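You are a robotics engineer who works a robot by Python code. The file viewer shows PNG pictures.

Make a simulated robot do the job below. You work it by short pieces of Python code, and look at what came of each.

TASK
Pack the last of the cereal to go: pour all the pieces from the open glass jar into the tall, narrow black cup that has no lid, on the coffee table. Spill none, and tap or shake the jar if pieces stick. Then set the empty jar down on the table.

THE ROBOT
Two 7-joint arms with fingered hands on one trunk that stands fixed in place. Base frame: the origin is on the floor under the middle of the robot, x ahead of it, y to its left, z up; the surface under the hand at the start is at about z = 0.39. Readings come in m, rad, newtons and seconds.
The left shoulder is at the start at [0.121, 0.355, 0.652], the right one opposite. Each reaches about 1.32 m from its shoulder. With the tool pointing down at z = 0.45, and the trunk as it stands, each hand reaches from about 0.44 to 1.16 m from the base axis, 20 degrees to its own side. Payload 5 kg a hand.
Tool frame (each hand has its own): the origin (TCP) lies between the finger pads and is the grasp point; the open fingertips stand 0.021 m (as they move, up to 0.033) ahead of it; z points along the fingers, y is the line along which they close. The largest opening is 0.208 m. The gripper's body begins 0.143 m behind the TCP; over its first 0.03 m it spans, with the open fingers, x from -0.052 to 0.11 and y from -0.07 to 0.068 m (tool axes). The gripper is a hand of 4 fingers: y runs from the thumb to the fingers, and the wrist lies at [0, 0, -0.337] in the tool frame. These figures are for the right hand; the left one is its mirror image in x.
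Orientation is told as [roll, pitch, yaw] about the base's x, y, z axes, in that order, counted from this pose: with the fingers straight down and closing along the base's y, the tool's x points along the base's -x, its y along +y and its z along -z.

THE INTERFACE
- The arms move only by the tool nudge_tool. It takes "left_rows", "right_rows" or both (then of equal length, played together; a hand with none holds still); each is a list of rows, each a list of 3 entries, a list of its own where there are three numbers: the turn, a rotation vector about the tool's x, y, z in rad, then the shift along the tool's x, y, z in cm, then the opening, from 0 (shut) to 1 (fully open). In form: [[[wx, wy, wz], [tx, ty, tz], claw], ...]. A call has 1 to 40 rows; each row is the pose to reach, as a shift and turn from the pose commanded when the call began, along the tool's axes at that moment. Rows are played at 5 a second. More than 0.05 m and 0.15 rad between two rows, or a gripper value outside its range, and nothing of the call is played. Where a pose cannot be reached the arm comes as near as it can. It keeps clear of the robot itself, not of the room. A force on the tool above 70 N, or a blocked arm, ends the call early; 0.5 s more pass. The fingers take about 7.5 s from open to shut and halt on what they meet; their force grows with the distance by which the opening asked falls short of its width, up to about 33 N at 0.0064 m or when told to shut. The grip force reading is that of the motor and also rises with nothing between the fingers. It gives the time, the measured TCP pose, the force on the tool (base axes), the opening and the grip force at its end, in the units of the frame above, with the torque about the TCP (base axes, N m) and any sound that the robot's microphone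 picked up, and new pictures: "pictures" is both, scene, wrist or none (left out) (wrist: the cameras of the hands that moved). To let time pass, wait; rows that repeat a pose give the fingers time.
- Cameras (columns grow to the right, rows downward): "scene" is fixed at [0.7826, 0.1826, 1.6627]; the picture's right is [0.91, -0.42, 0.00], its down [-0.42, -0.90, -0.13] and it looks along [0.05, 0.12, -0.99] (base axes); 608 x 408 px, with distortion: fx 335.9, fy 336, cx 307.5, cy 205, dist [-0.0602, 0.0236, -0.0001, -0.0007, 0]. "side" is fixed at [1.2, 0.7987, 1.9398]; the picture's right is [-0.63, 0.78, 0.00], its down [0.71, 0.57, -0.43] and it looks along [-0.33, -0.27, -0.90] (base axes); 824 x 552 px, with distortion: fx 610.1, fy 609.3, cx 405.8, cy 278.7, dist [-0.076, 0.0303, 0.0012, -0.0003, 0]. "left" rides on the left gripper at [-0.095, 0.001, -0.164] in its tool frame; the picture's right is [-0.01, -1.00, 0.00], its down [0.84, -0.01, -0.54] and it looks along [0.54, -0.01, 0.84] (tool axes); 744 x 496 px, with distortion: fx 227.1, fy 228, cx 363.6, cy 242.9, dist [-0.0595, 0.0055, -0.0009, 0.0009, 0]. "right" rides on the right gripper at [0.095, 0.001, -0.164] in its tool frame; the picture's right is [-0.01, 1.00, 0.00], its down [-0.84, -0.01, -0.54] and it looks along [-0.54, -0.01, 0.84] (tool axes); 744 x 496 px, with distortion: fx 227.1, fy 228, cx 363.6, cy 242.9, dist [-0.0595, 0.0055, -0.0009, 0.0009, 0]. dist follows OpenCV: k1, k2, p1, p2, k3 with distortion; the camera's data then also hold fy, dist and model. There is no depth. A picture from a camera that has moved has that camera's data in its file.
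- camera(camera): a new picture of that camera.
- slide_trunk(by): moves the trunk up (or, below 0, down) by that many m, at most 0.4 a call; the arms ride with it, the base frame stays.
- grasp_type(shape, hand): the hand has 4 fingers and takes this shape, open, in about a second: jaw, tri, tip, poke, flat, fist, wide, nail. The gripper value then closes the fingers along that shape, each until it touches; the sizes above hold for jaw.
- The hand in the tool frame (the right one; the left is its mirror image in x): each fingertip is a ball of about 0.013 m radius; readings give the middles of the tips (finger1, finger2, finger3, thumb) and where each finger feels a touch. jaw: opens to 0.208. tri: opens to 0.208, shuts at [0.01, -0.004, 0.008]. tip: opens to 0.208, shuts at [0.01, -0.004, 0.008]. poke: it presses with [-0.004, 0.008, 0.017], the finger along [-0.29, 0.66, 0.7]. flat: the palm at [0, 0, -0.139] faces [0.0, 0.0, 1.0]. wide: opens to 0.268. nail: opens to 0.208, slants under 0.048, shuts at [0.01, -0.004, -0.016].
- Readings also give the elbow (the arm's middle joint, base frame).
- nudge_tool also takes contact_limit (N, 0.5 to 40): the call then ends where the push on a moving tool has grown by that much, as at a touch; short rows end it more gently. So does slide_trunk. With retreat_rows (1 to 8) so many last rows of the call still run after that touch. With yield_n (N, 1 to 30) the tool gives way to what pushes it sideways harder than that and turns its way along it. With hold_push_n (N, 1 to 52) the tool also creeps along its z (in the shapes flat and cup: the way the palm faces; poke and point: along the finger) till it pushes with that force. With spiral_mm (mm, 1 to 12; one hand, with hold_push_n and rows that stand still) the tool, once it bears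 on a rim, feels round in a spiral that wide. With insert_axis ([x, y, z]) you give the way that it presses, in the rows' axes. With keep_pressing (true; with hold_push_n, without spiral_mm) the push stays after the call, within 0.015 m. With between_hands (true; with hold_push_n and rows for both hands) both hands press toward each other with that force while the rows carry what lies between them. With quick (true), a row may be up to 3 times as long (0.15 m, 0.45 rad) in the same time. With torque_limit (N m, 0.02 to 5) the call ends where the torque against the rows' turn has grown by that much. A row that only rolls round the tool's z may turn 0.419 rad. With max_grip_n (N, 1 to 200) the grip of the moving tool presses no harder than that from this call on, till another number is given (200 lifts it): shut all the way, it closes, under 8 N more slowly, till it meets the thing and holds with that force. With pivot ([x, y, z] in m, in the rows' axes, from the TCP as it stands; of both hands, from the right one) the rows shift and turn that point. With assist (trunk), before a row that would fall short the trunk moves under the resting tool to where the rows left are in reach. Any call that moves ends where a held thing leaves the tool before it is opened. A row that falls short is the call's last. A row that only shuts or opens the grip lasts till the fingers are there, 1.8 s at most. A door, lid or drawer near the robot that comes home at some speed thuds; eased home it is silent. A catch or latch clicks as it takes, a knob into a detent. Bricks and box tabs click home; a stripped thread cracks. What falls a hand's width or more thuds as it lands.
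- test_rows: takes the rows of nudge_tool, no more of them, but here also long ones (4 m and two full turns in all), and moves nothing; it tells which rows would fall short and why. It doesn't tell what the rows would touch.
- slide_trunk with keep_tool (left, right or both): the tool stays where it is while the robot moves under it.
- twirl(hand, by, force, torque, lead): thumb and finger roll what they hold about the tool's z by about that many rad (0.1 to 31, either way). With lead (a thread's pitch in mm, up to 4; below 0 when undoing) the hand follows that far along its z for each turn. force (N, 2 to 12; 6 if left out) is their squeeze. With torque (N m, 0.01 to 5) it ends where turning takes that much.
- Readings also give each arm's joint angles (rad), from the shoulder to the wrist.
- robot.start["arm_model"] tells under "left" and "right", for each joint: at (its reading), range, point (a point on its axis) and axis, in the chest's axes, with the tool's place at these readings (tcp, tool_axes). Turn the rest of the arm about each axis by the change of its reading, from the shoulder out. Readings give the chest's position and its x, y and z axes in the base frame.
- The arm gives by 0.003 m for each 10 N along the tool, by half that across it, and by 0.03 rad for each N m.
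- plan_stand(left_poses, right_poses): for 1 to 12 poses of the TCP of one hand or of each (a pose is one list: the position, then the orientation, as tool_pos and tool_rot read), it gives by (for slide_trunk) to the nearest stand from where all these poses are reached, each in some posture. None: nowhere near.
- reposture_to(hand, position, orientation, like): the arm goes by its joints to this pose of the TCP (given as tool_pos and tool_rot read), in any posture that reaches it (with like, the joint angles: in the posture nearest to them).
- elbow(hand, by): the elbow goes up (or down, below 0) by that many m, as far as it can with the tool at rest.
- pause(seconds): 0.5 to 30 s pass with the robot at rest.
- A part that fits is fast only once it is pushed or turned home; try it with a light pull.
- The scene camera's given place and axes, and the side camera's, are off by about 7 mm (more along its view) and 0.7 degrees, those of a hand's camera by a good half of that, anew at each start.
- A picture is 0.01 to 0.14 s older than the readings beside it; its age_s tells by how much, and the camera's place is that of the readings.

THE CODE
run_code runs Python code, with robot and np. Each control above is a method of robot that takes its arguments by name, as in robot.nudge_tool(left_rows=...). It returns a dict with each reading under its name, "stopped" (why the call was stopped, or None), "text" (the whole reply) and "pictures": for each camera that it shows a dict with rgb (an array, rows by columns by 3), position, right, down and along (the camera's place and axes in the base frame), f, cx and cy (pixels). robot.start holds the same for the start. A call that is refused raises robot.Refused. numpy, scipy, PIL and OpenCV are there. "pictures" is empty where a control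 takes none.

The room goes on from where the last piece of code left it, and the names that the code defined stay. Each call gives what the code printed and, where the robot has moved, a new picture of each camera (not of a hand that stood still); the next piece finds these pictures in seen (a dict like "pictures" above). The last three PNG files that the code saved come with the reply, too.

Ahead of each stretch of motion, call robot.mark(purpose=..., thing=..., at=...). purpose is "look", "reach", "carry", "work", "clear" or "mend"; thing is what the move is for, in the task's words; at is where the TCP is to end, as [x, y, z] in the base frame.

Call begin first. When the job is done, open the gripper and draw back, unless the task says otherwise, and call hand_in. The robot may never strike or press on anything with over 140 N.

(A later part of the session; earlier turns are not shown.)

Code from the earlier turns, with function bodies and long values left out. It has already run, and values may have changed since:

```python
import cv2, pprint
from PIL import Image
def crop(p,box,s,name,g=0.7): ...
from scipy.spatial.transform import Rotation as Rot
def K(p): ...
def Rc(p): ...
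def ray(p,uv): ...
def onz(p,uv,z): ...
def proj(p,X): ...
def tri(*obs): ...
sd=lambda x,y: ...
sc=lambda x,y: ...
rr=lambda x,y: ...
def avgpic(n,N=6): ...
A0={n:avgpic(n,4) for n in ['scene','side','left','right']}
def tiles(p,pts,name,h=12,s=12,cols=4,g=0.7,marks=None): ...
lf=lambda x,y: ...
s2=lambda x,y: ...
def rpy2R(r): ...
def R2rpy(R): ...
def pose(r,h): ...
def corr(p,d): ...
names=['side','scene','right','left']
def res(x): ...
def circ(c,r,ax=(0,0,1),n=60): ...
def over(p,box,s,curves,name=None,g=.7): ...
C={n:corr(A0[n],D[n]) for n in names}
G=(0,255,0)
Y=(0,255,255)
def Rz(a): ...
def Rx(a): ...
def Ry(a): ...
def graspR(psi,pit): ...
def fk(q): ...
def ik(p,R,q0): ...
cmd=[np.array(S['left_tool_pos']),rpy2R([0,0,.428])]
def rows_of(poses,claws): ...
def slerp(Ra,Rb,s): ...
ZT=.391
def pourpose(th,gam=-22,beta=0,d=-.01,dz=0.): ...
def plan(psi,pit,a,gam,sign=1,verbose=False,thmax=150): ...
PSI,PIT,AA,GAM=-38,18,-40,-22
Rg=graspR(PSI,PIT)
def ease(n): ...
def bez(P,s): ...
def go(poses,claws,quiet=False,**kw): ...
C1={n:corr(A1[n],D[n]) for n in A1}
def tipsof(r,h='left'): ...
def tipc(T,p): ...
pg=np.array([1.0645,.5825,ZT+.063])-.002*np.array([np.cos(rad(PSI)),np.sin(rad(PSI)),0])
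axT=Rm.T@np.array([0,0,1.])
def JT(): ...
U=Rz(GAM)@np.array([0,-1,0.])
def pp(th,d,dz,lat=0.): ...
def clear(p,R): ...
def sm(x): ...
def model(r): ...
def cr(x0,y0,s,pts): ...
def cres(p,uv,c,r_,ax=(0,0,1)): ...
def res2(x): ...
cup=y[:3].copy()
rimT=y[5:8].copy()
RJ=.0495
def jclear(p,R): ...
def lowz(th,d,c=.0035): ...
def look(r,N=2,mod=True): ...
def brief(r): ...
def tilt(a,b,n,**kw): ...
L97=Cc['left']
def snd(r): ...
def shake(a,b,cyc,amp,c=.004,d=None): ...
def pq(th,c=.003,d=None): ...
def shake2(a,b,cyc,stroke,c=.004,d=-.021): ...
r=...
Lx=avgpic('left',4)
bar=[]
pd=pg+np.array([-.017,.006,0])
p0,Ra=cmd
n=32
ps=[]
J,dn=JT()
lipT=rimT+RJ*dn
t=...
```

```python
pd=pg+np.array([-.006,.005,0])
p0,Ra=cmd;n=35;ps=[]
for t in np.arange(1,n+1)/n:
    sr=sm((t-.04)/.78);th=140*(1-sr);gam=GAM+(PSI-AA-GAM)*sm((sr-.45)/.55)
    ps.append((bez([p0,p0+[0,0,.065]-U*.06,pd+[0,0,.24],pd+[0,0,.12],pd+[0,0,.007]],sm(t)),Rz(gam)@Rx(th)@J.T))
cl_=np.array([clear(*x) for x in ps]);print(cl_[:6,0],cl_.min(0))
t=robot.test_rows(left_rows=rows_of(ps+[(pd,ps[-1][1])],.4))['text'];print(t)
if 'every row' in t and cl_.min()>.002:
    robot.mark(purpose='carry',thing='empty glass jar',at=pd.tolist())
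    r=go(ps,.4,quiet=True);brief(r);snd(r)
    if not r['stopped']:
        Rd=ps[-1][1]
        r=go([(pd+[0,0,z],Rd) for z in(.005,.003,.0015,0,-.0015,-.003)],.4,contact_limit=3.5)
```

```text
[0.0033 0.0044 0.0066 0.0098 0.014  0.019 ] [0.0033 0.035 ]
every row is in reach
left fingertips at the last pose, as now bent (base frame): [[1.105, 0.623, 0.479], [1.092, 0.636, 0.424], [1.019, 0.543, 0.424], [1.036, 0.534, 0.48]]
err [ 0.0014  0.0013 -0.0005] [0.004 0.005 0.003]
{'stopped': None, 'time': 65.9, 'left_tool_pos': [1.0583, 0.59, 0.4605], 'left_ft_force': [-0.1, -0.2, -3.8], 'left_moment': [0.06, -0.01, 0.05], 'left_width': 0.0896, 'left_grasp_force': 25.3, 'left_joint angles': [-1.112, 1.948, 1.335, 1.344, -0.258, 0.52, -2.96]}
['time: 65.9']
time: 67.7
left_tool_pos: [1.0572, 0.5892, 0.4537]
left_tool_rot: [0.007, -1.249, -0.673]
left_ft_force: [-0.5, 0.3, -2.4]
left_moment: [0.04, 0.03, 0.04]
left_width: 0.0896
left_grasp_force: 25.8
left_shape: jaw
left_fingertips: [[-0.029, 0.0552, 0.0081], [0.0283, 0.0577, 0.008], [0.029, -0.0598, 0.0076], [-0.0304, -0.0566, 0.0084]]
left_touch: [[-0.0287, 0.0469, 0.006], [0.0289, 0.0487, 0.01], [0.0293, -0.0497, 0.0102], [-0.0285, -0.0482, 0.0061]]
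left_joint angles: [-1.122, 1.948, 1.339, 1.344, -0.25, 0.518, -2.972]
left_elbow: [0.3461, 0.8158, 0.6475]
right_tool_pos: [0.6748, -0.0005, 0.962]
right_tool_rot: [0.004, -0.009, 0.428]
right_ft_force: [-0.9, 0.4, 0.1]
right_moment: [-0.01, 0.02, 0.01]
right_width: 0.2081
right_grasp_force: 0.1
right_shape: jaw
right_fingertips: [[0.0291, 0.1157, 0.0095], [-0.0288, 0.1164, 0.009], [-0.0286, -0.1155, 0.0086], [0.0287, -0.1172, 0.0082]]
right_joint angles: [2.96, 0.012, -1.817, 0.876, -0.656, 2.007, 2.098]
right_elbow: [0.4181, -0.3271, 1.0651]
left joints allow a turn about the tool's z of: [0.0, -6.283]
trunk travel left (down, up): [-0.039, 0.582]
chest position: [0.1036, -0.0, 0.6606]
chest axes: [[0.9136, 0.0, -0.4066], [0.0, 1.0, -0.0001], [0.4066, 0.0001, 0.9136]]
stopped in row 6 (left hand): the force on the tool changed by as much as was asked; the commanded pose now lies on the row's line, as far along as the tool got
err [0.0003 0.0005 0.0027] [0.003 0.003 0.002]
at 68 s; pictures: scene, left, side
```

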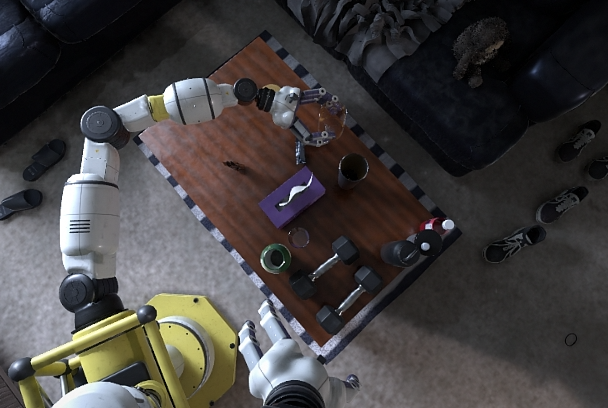

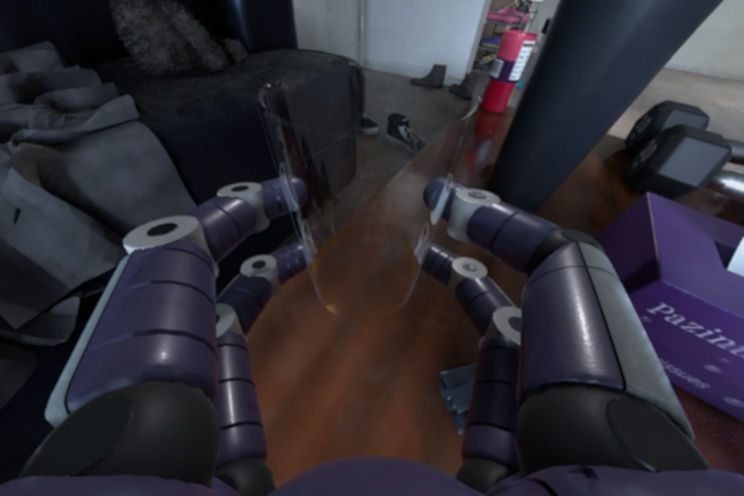

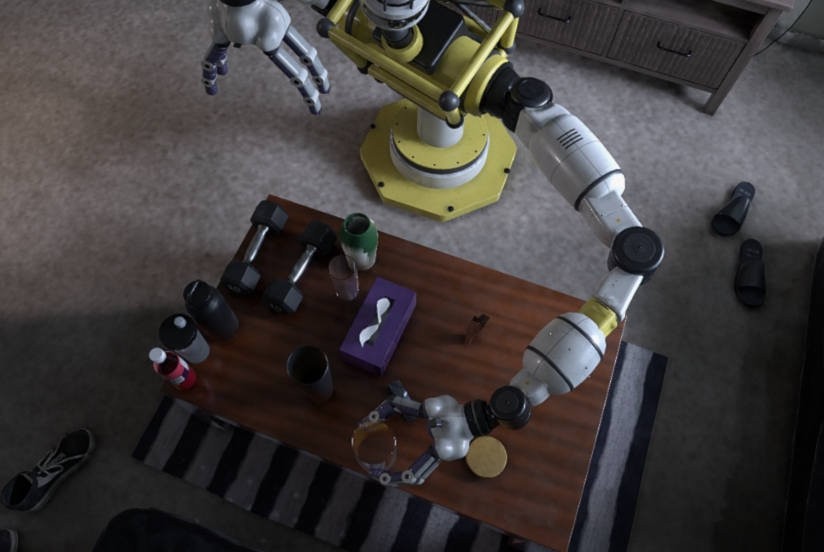

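```python
p0,Ra=cmd;z=Ra[:,2];pend=p0-.17*z+[0,0,.12]
ps=[(bez([p0,p0-.09*z+[0,0,.01],p0-.15*z+[0,0,.05],pend],s),Ra) for s in ease(12)]
t=robot.test_rows(left_rows=rows_of(ps,.7))['text'];print(t)
robot.mark(purpose='clear',thing='empty glass jar',at=pend.tolist())
r=go([(p0,Ra)]+ps,[.62]+list(np.linspace(.64,.85,12)))
AF={n:avgpic(n,4) for n in names}
crop(AF['side'],(130,170,650,552),2,'a.png',g=.6)
Image.fromarray(np.hstack([over(AF['side'],(260,320,440,500),5,[],g=.55),over(AF['scene'],(290,85,400,213),7,[],g=.55)[list(range(896))+[0]*4]])).save('b.png')
def dif(n):
    a,b=A0[n]['rgb'].astype(float),AF[n]['rgb'].astype(float);b*=np.median(a)/np.median(b);return np.clip(128+3*(b-a),0,255).astype(np.uint8)
Image.fromarray(np.hstack([dif('side'),cv2.resize(dif('scene'),(823,552))])).save('c.png')
```

```text
every row is in reach
left fingertips at the last pose, as now bent (base frame): [[0.978, 0.723, 0.652], [0.965, 0.736, 0.597], [0.892, 0.644, 0.597], [0.908, 0.634, 0.653]]
time: 71.7
left_tool_pos: [0.9301, 0.6906, 0.6292]
left_tool_rot: [0.007, -1.249, -0.673]
left_ft_force: [1.2, -1.1, 0.1]
left_moment: [-0.01, 0.02, 0.01]
left_width: 0.1732
left_grasp_force: 0.1
left_shape: jaw
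left_fingertips: [[-0.0292, 0.1006, 0.0088], [0.0281, 0.0999, 0.008], [0.0292, -0.1011, 0.0093], [-0.03, -0.101, 0.008]]
left_joint angles: [-0.682, 1.688, 1.208, 1.475, -0.56, 0.771, -2.615]
left_elbow: [0.2085, 0.8566, 0.6827]
right_tool_pos: [0.6747, -0.0006, 0.9622]
right_tool_rot: [0.004, -0.009, 0.428]
right_ft_force: [0.3, 0.0, 0.1]
right_moment: [-0.01, -0.02, 0.02]
right_width: 0.2081
right_grasp_force: 0.0
right_shape: jaw
right_fingertips: [[0.0291, 0.1157, 0.0095], [-0.0288, 0.1164, 0.009], [-0.0286, -0.1155, 0.0086], [0.0287, -0.1172, 0.0082]]
right_joint angles: [2.962, 0.012, -1.817, 0.874, -0.656, 2.009, 2.098]
right_elbow: [0.4165, -0.3276, 1.0672]
left joints allow a turn about the tool's z of: [0.349, -6.283]
trunk travel left (down, up): [-0.039, 0.582]
chest position: [0.1037, -0.0, 0.6602]
chest axes: [[0.9133, 0.0, -0.4072], [0.0, 1.0, 0.0], [0.4072, 0.0, 0.9133]]
err [-0.0003  0.0018  0.0017] [0. 0. 0.]
at 72 s; pictures: scene, left, side, a.png, b.png, c.png
```

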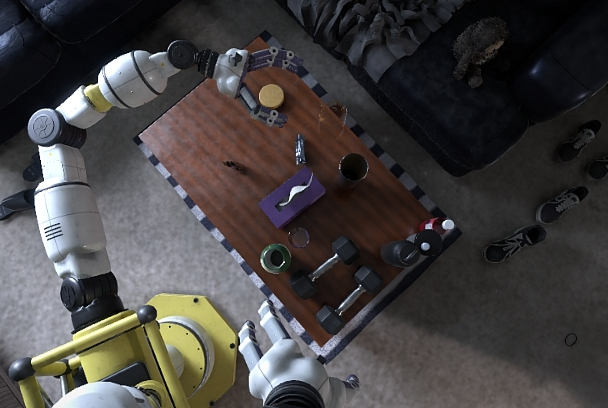

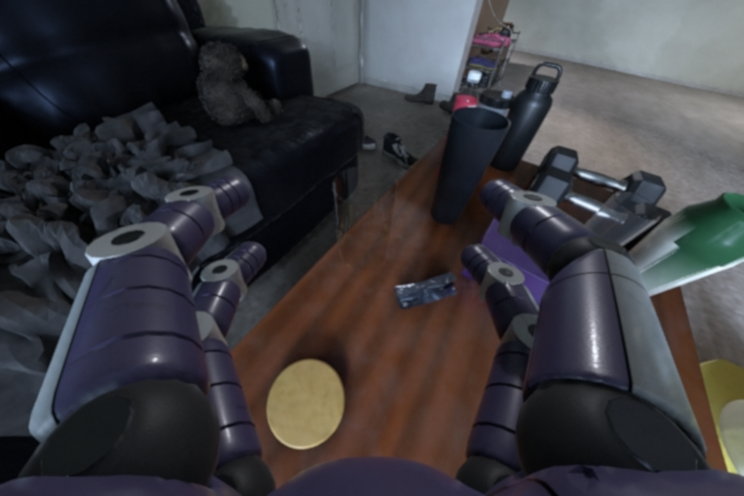

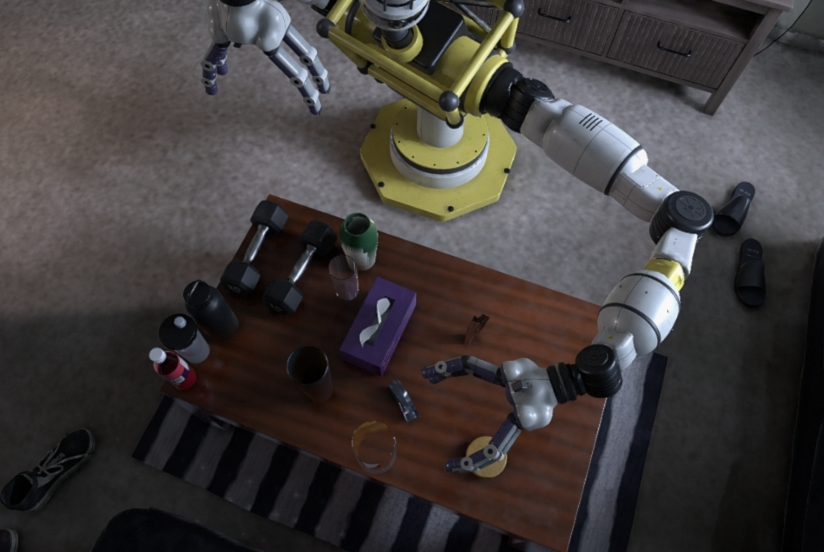

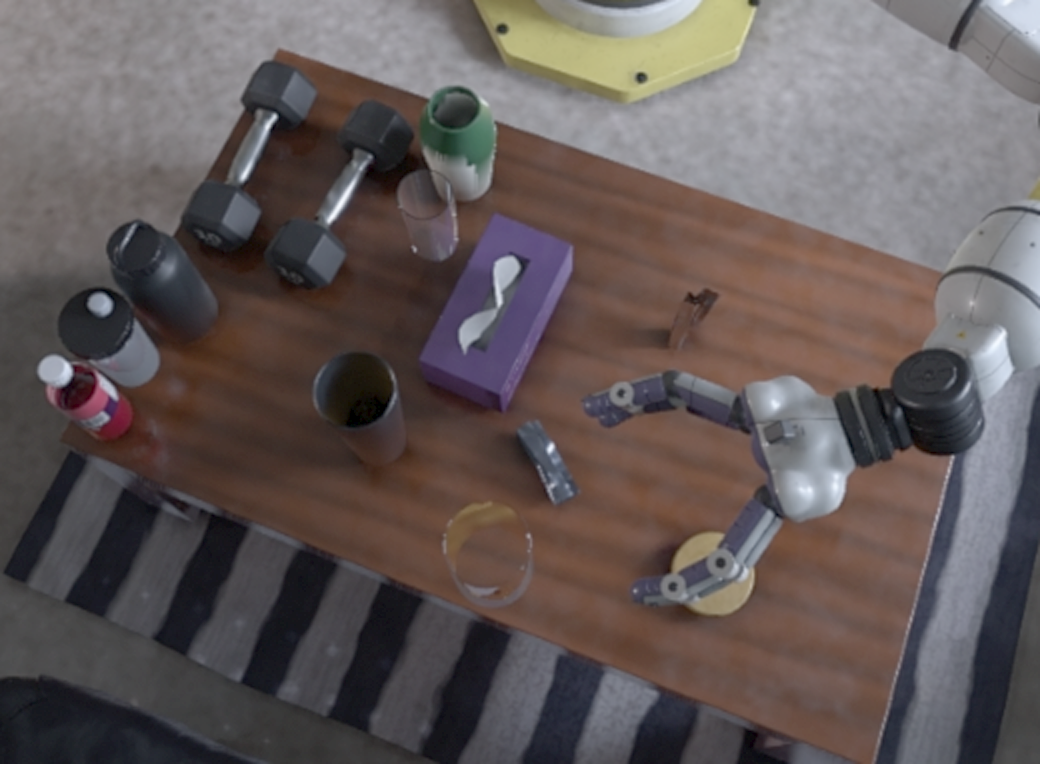

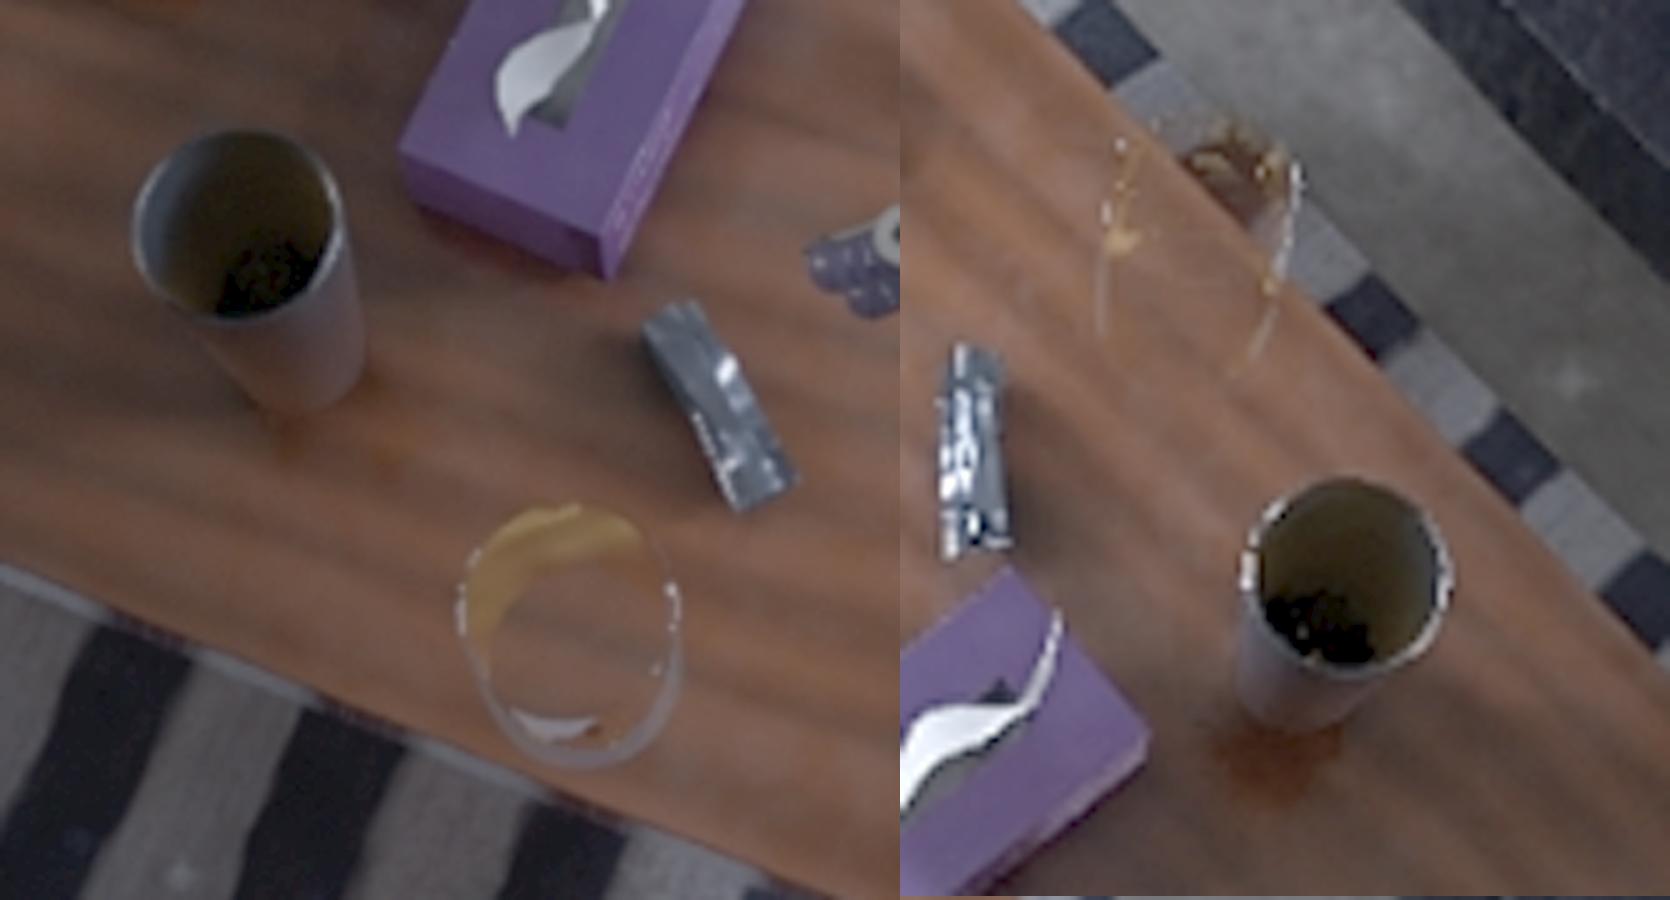

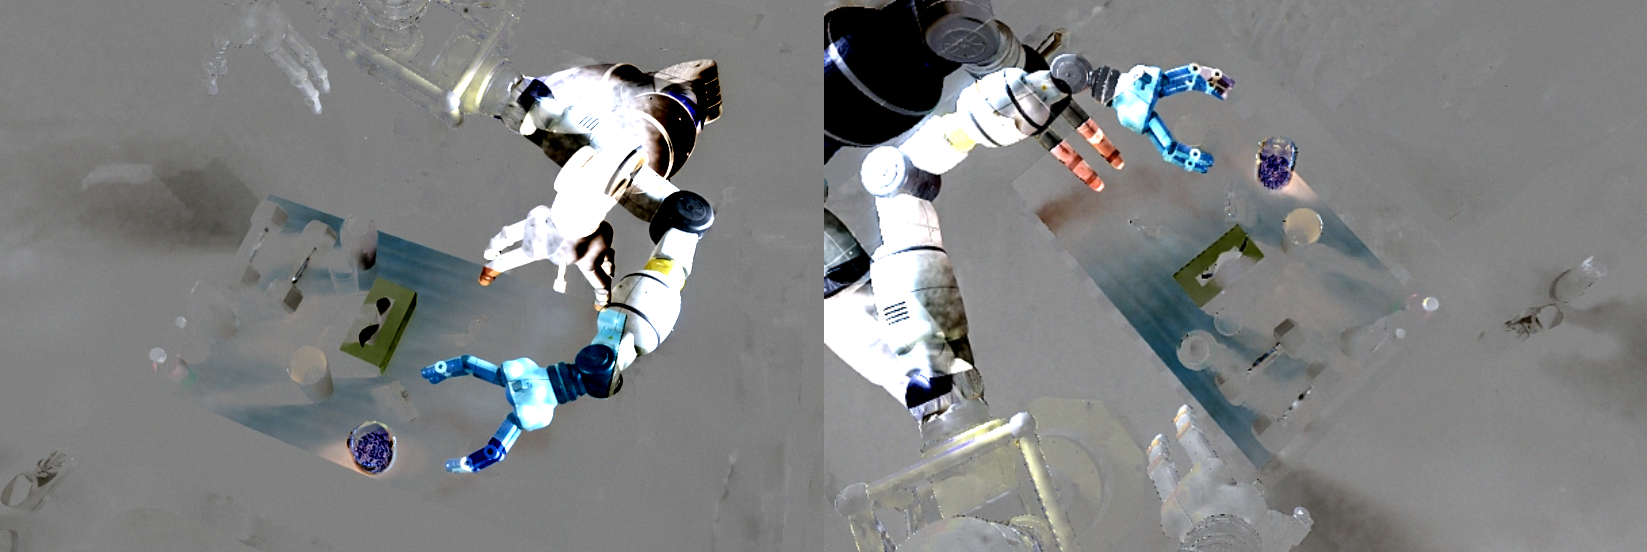

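```python
crop(AF['left'],(300,95,520,290),5,'a.png',g=.55);crop(AF['right'],(380,220,510,340),8,'b.png',g=.55)
```

```text
at 72 s; pictures: a.png, b.png
```

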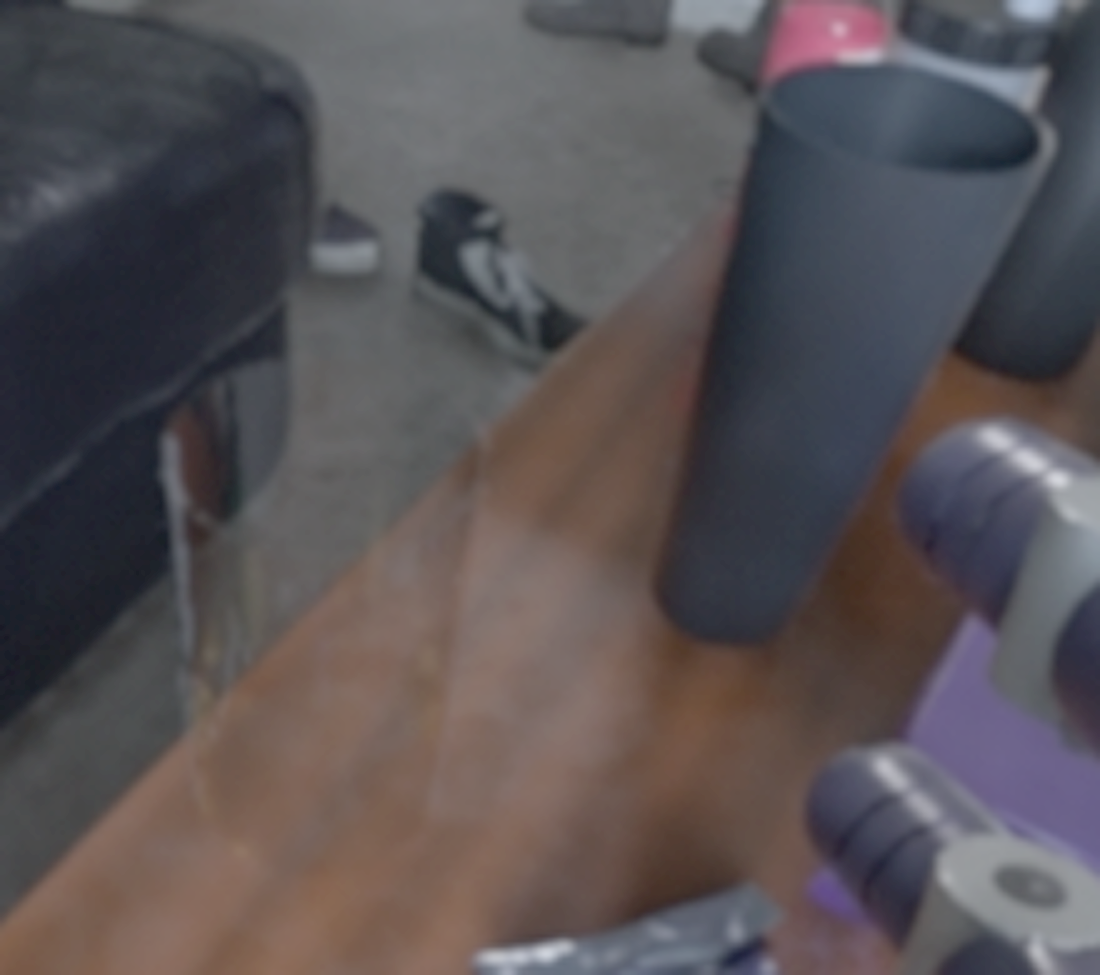

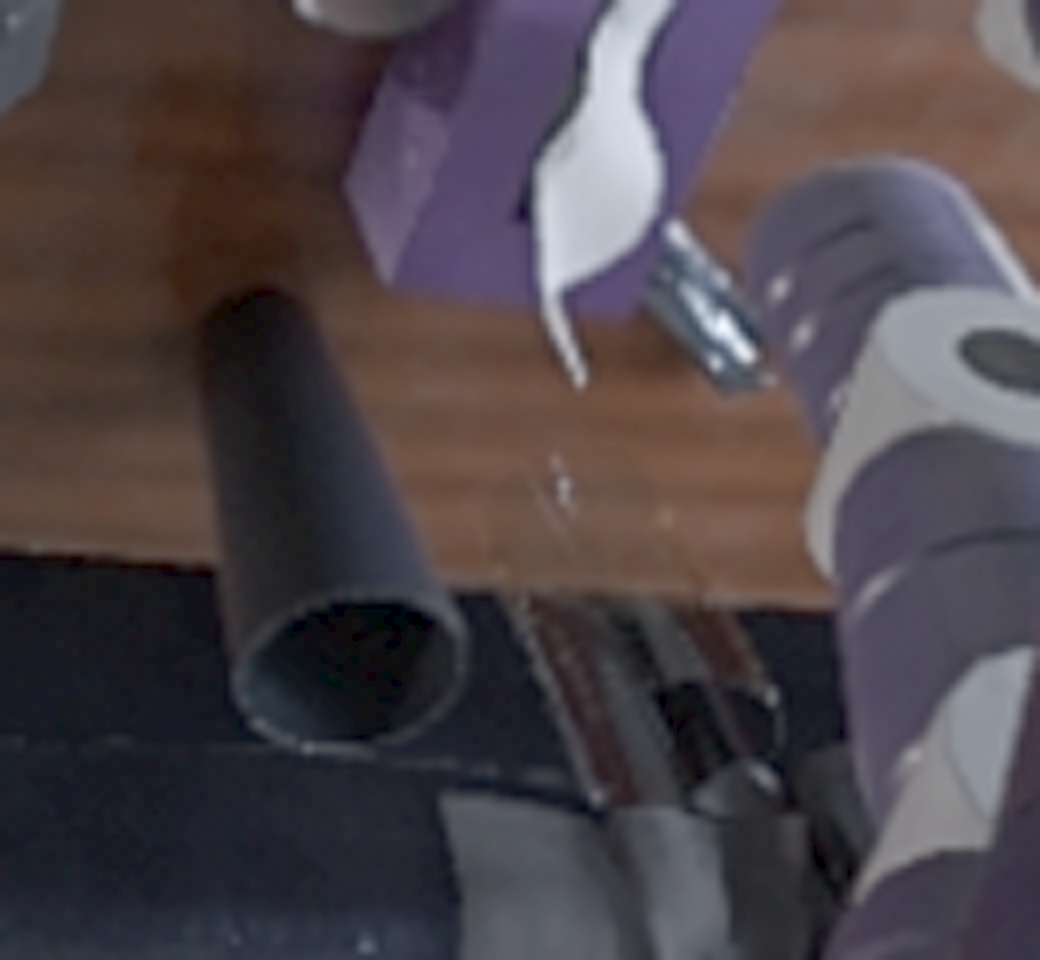

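Request:
hand_in()

```text
Handed in.
```

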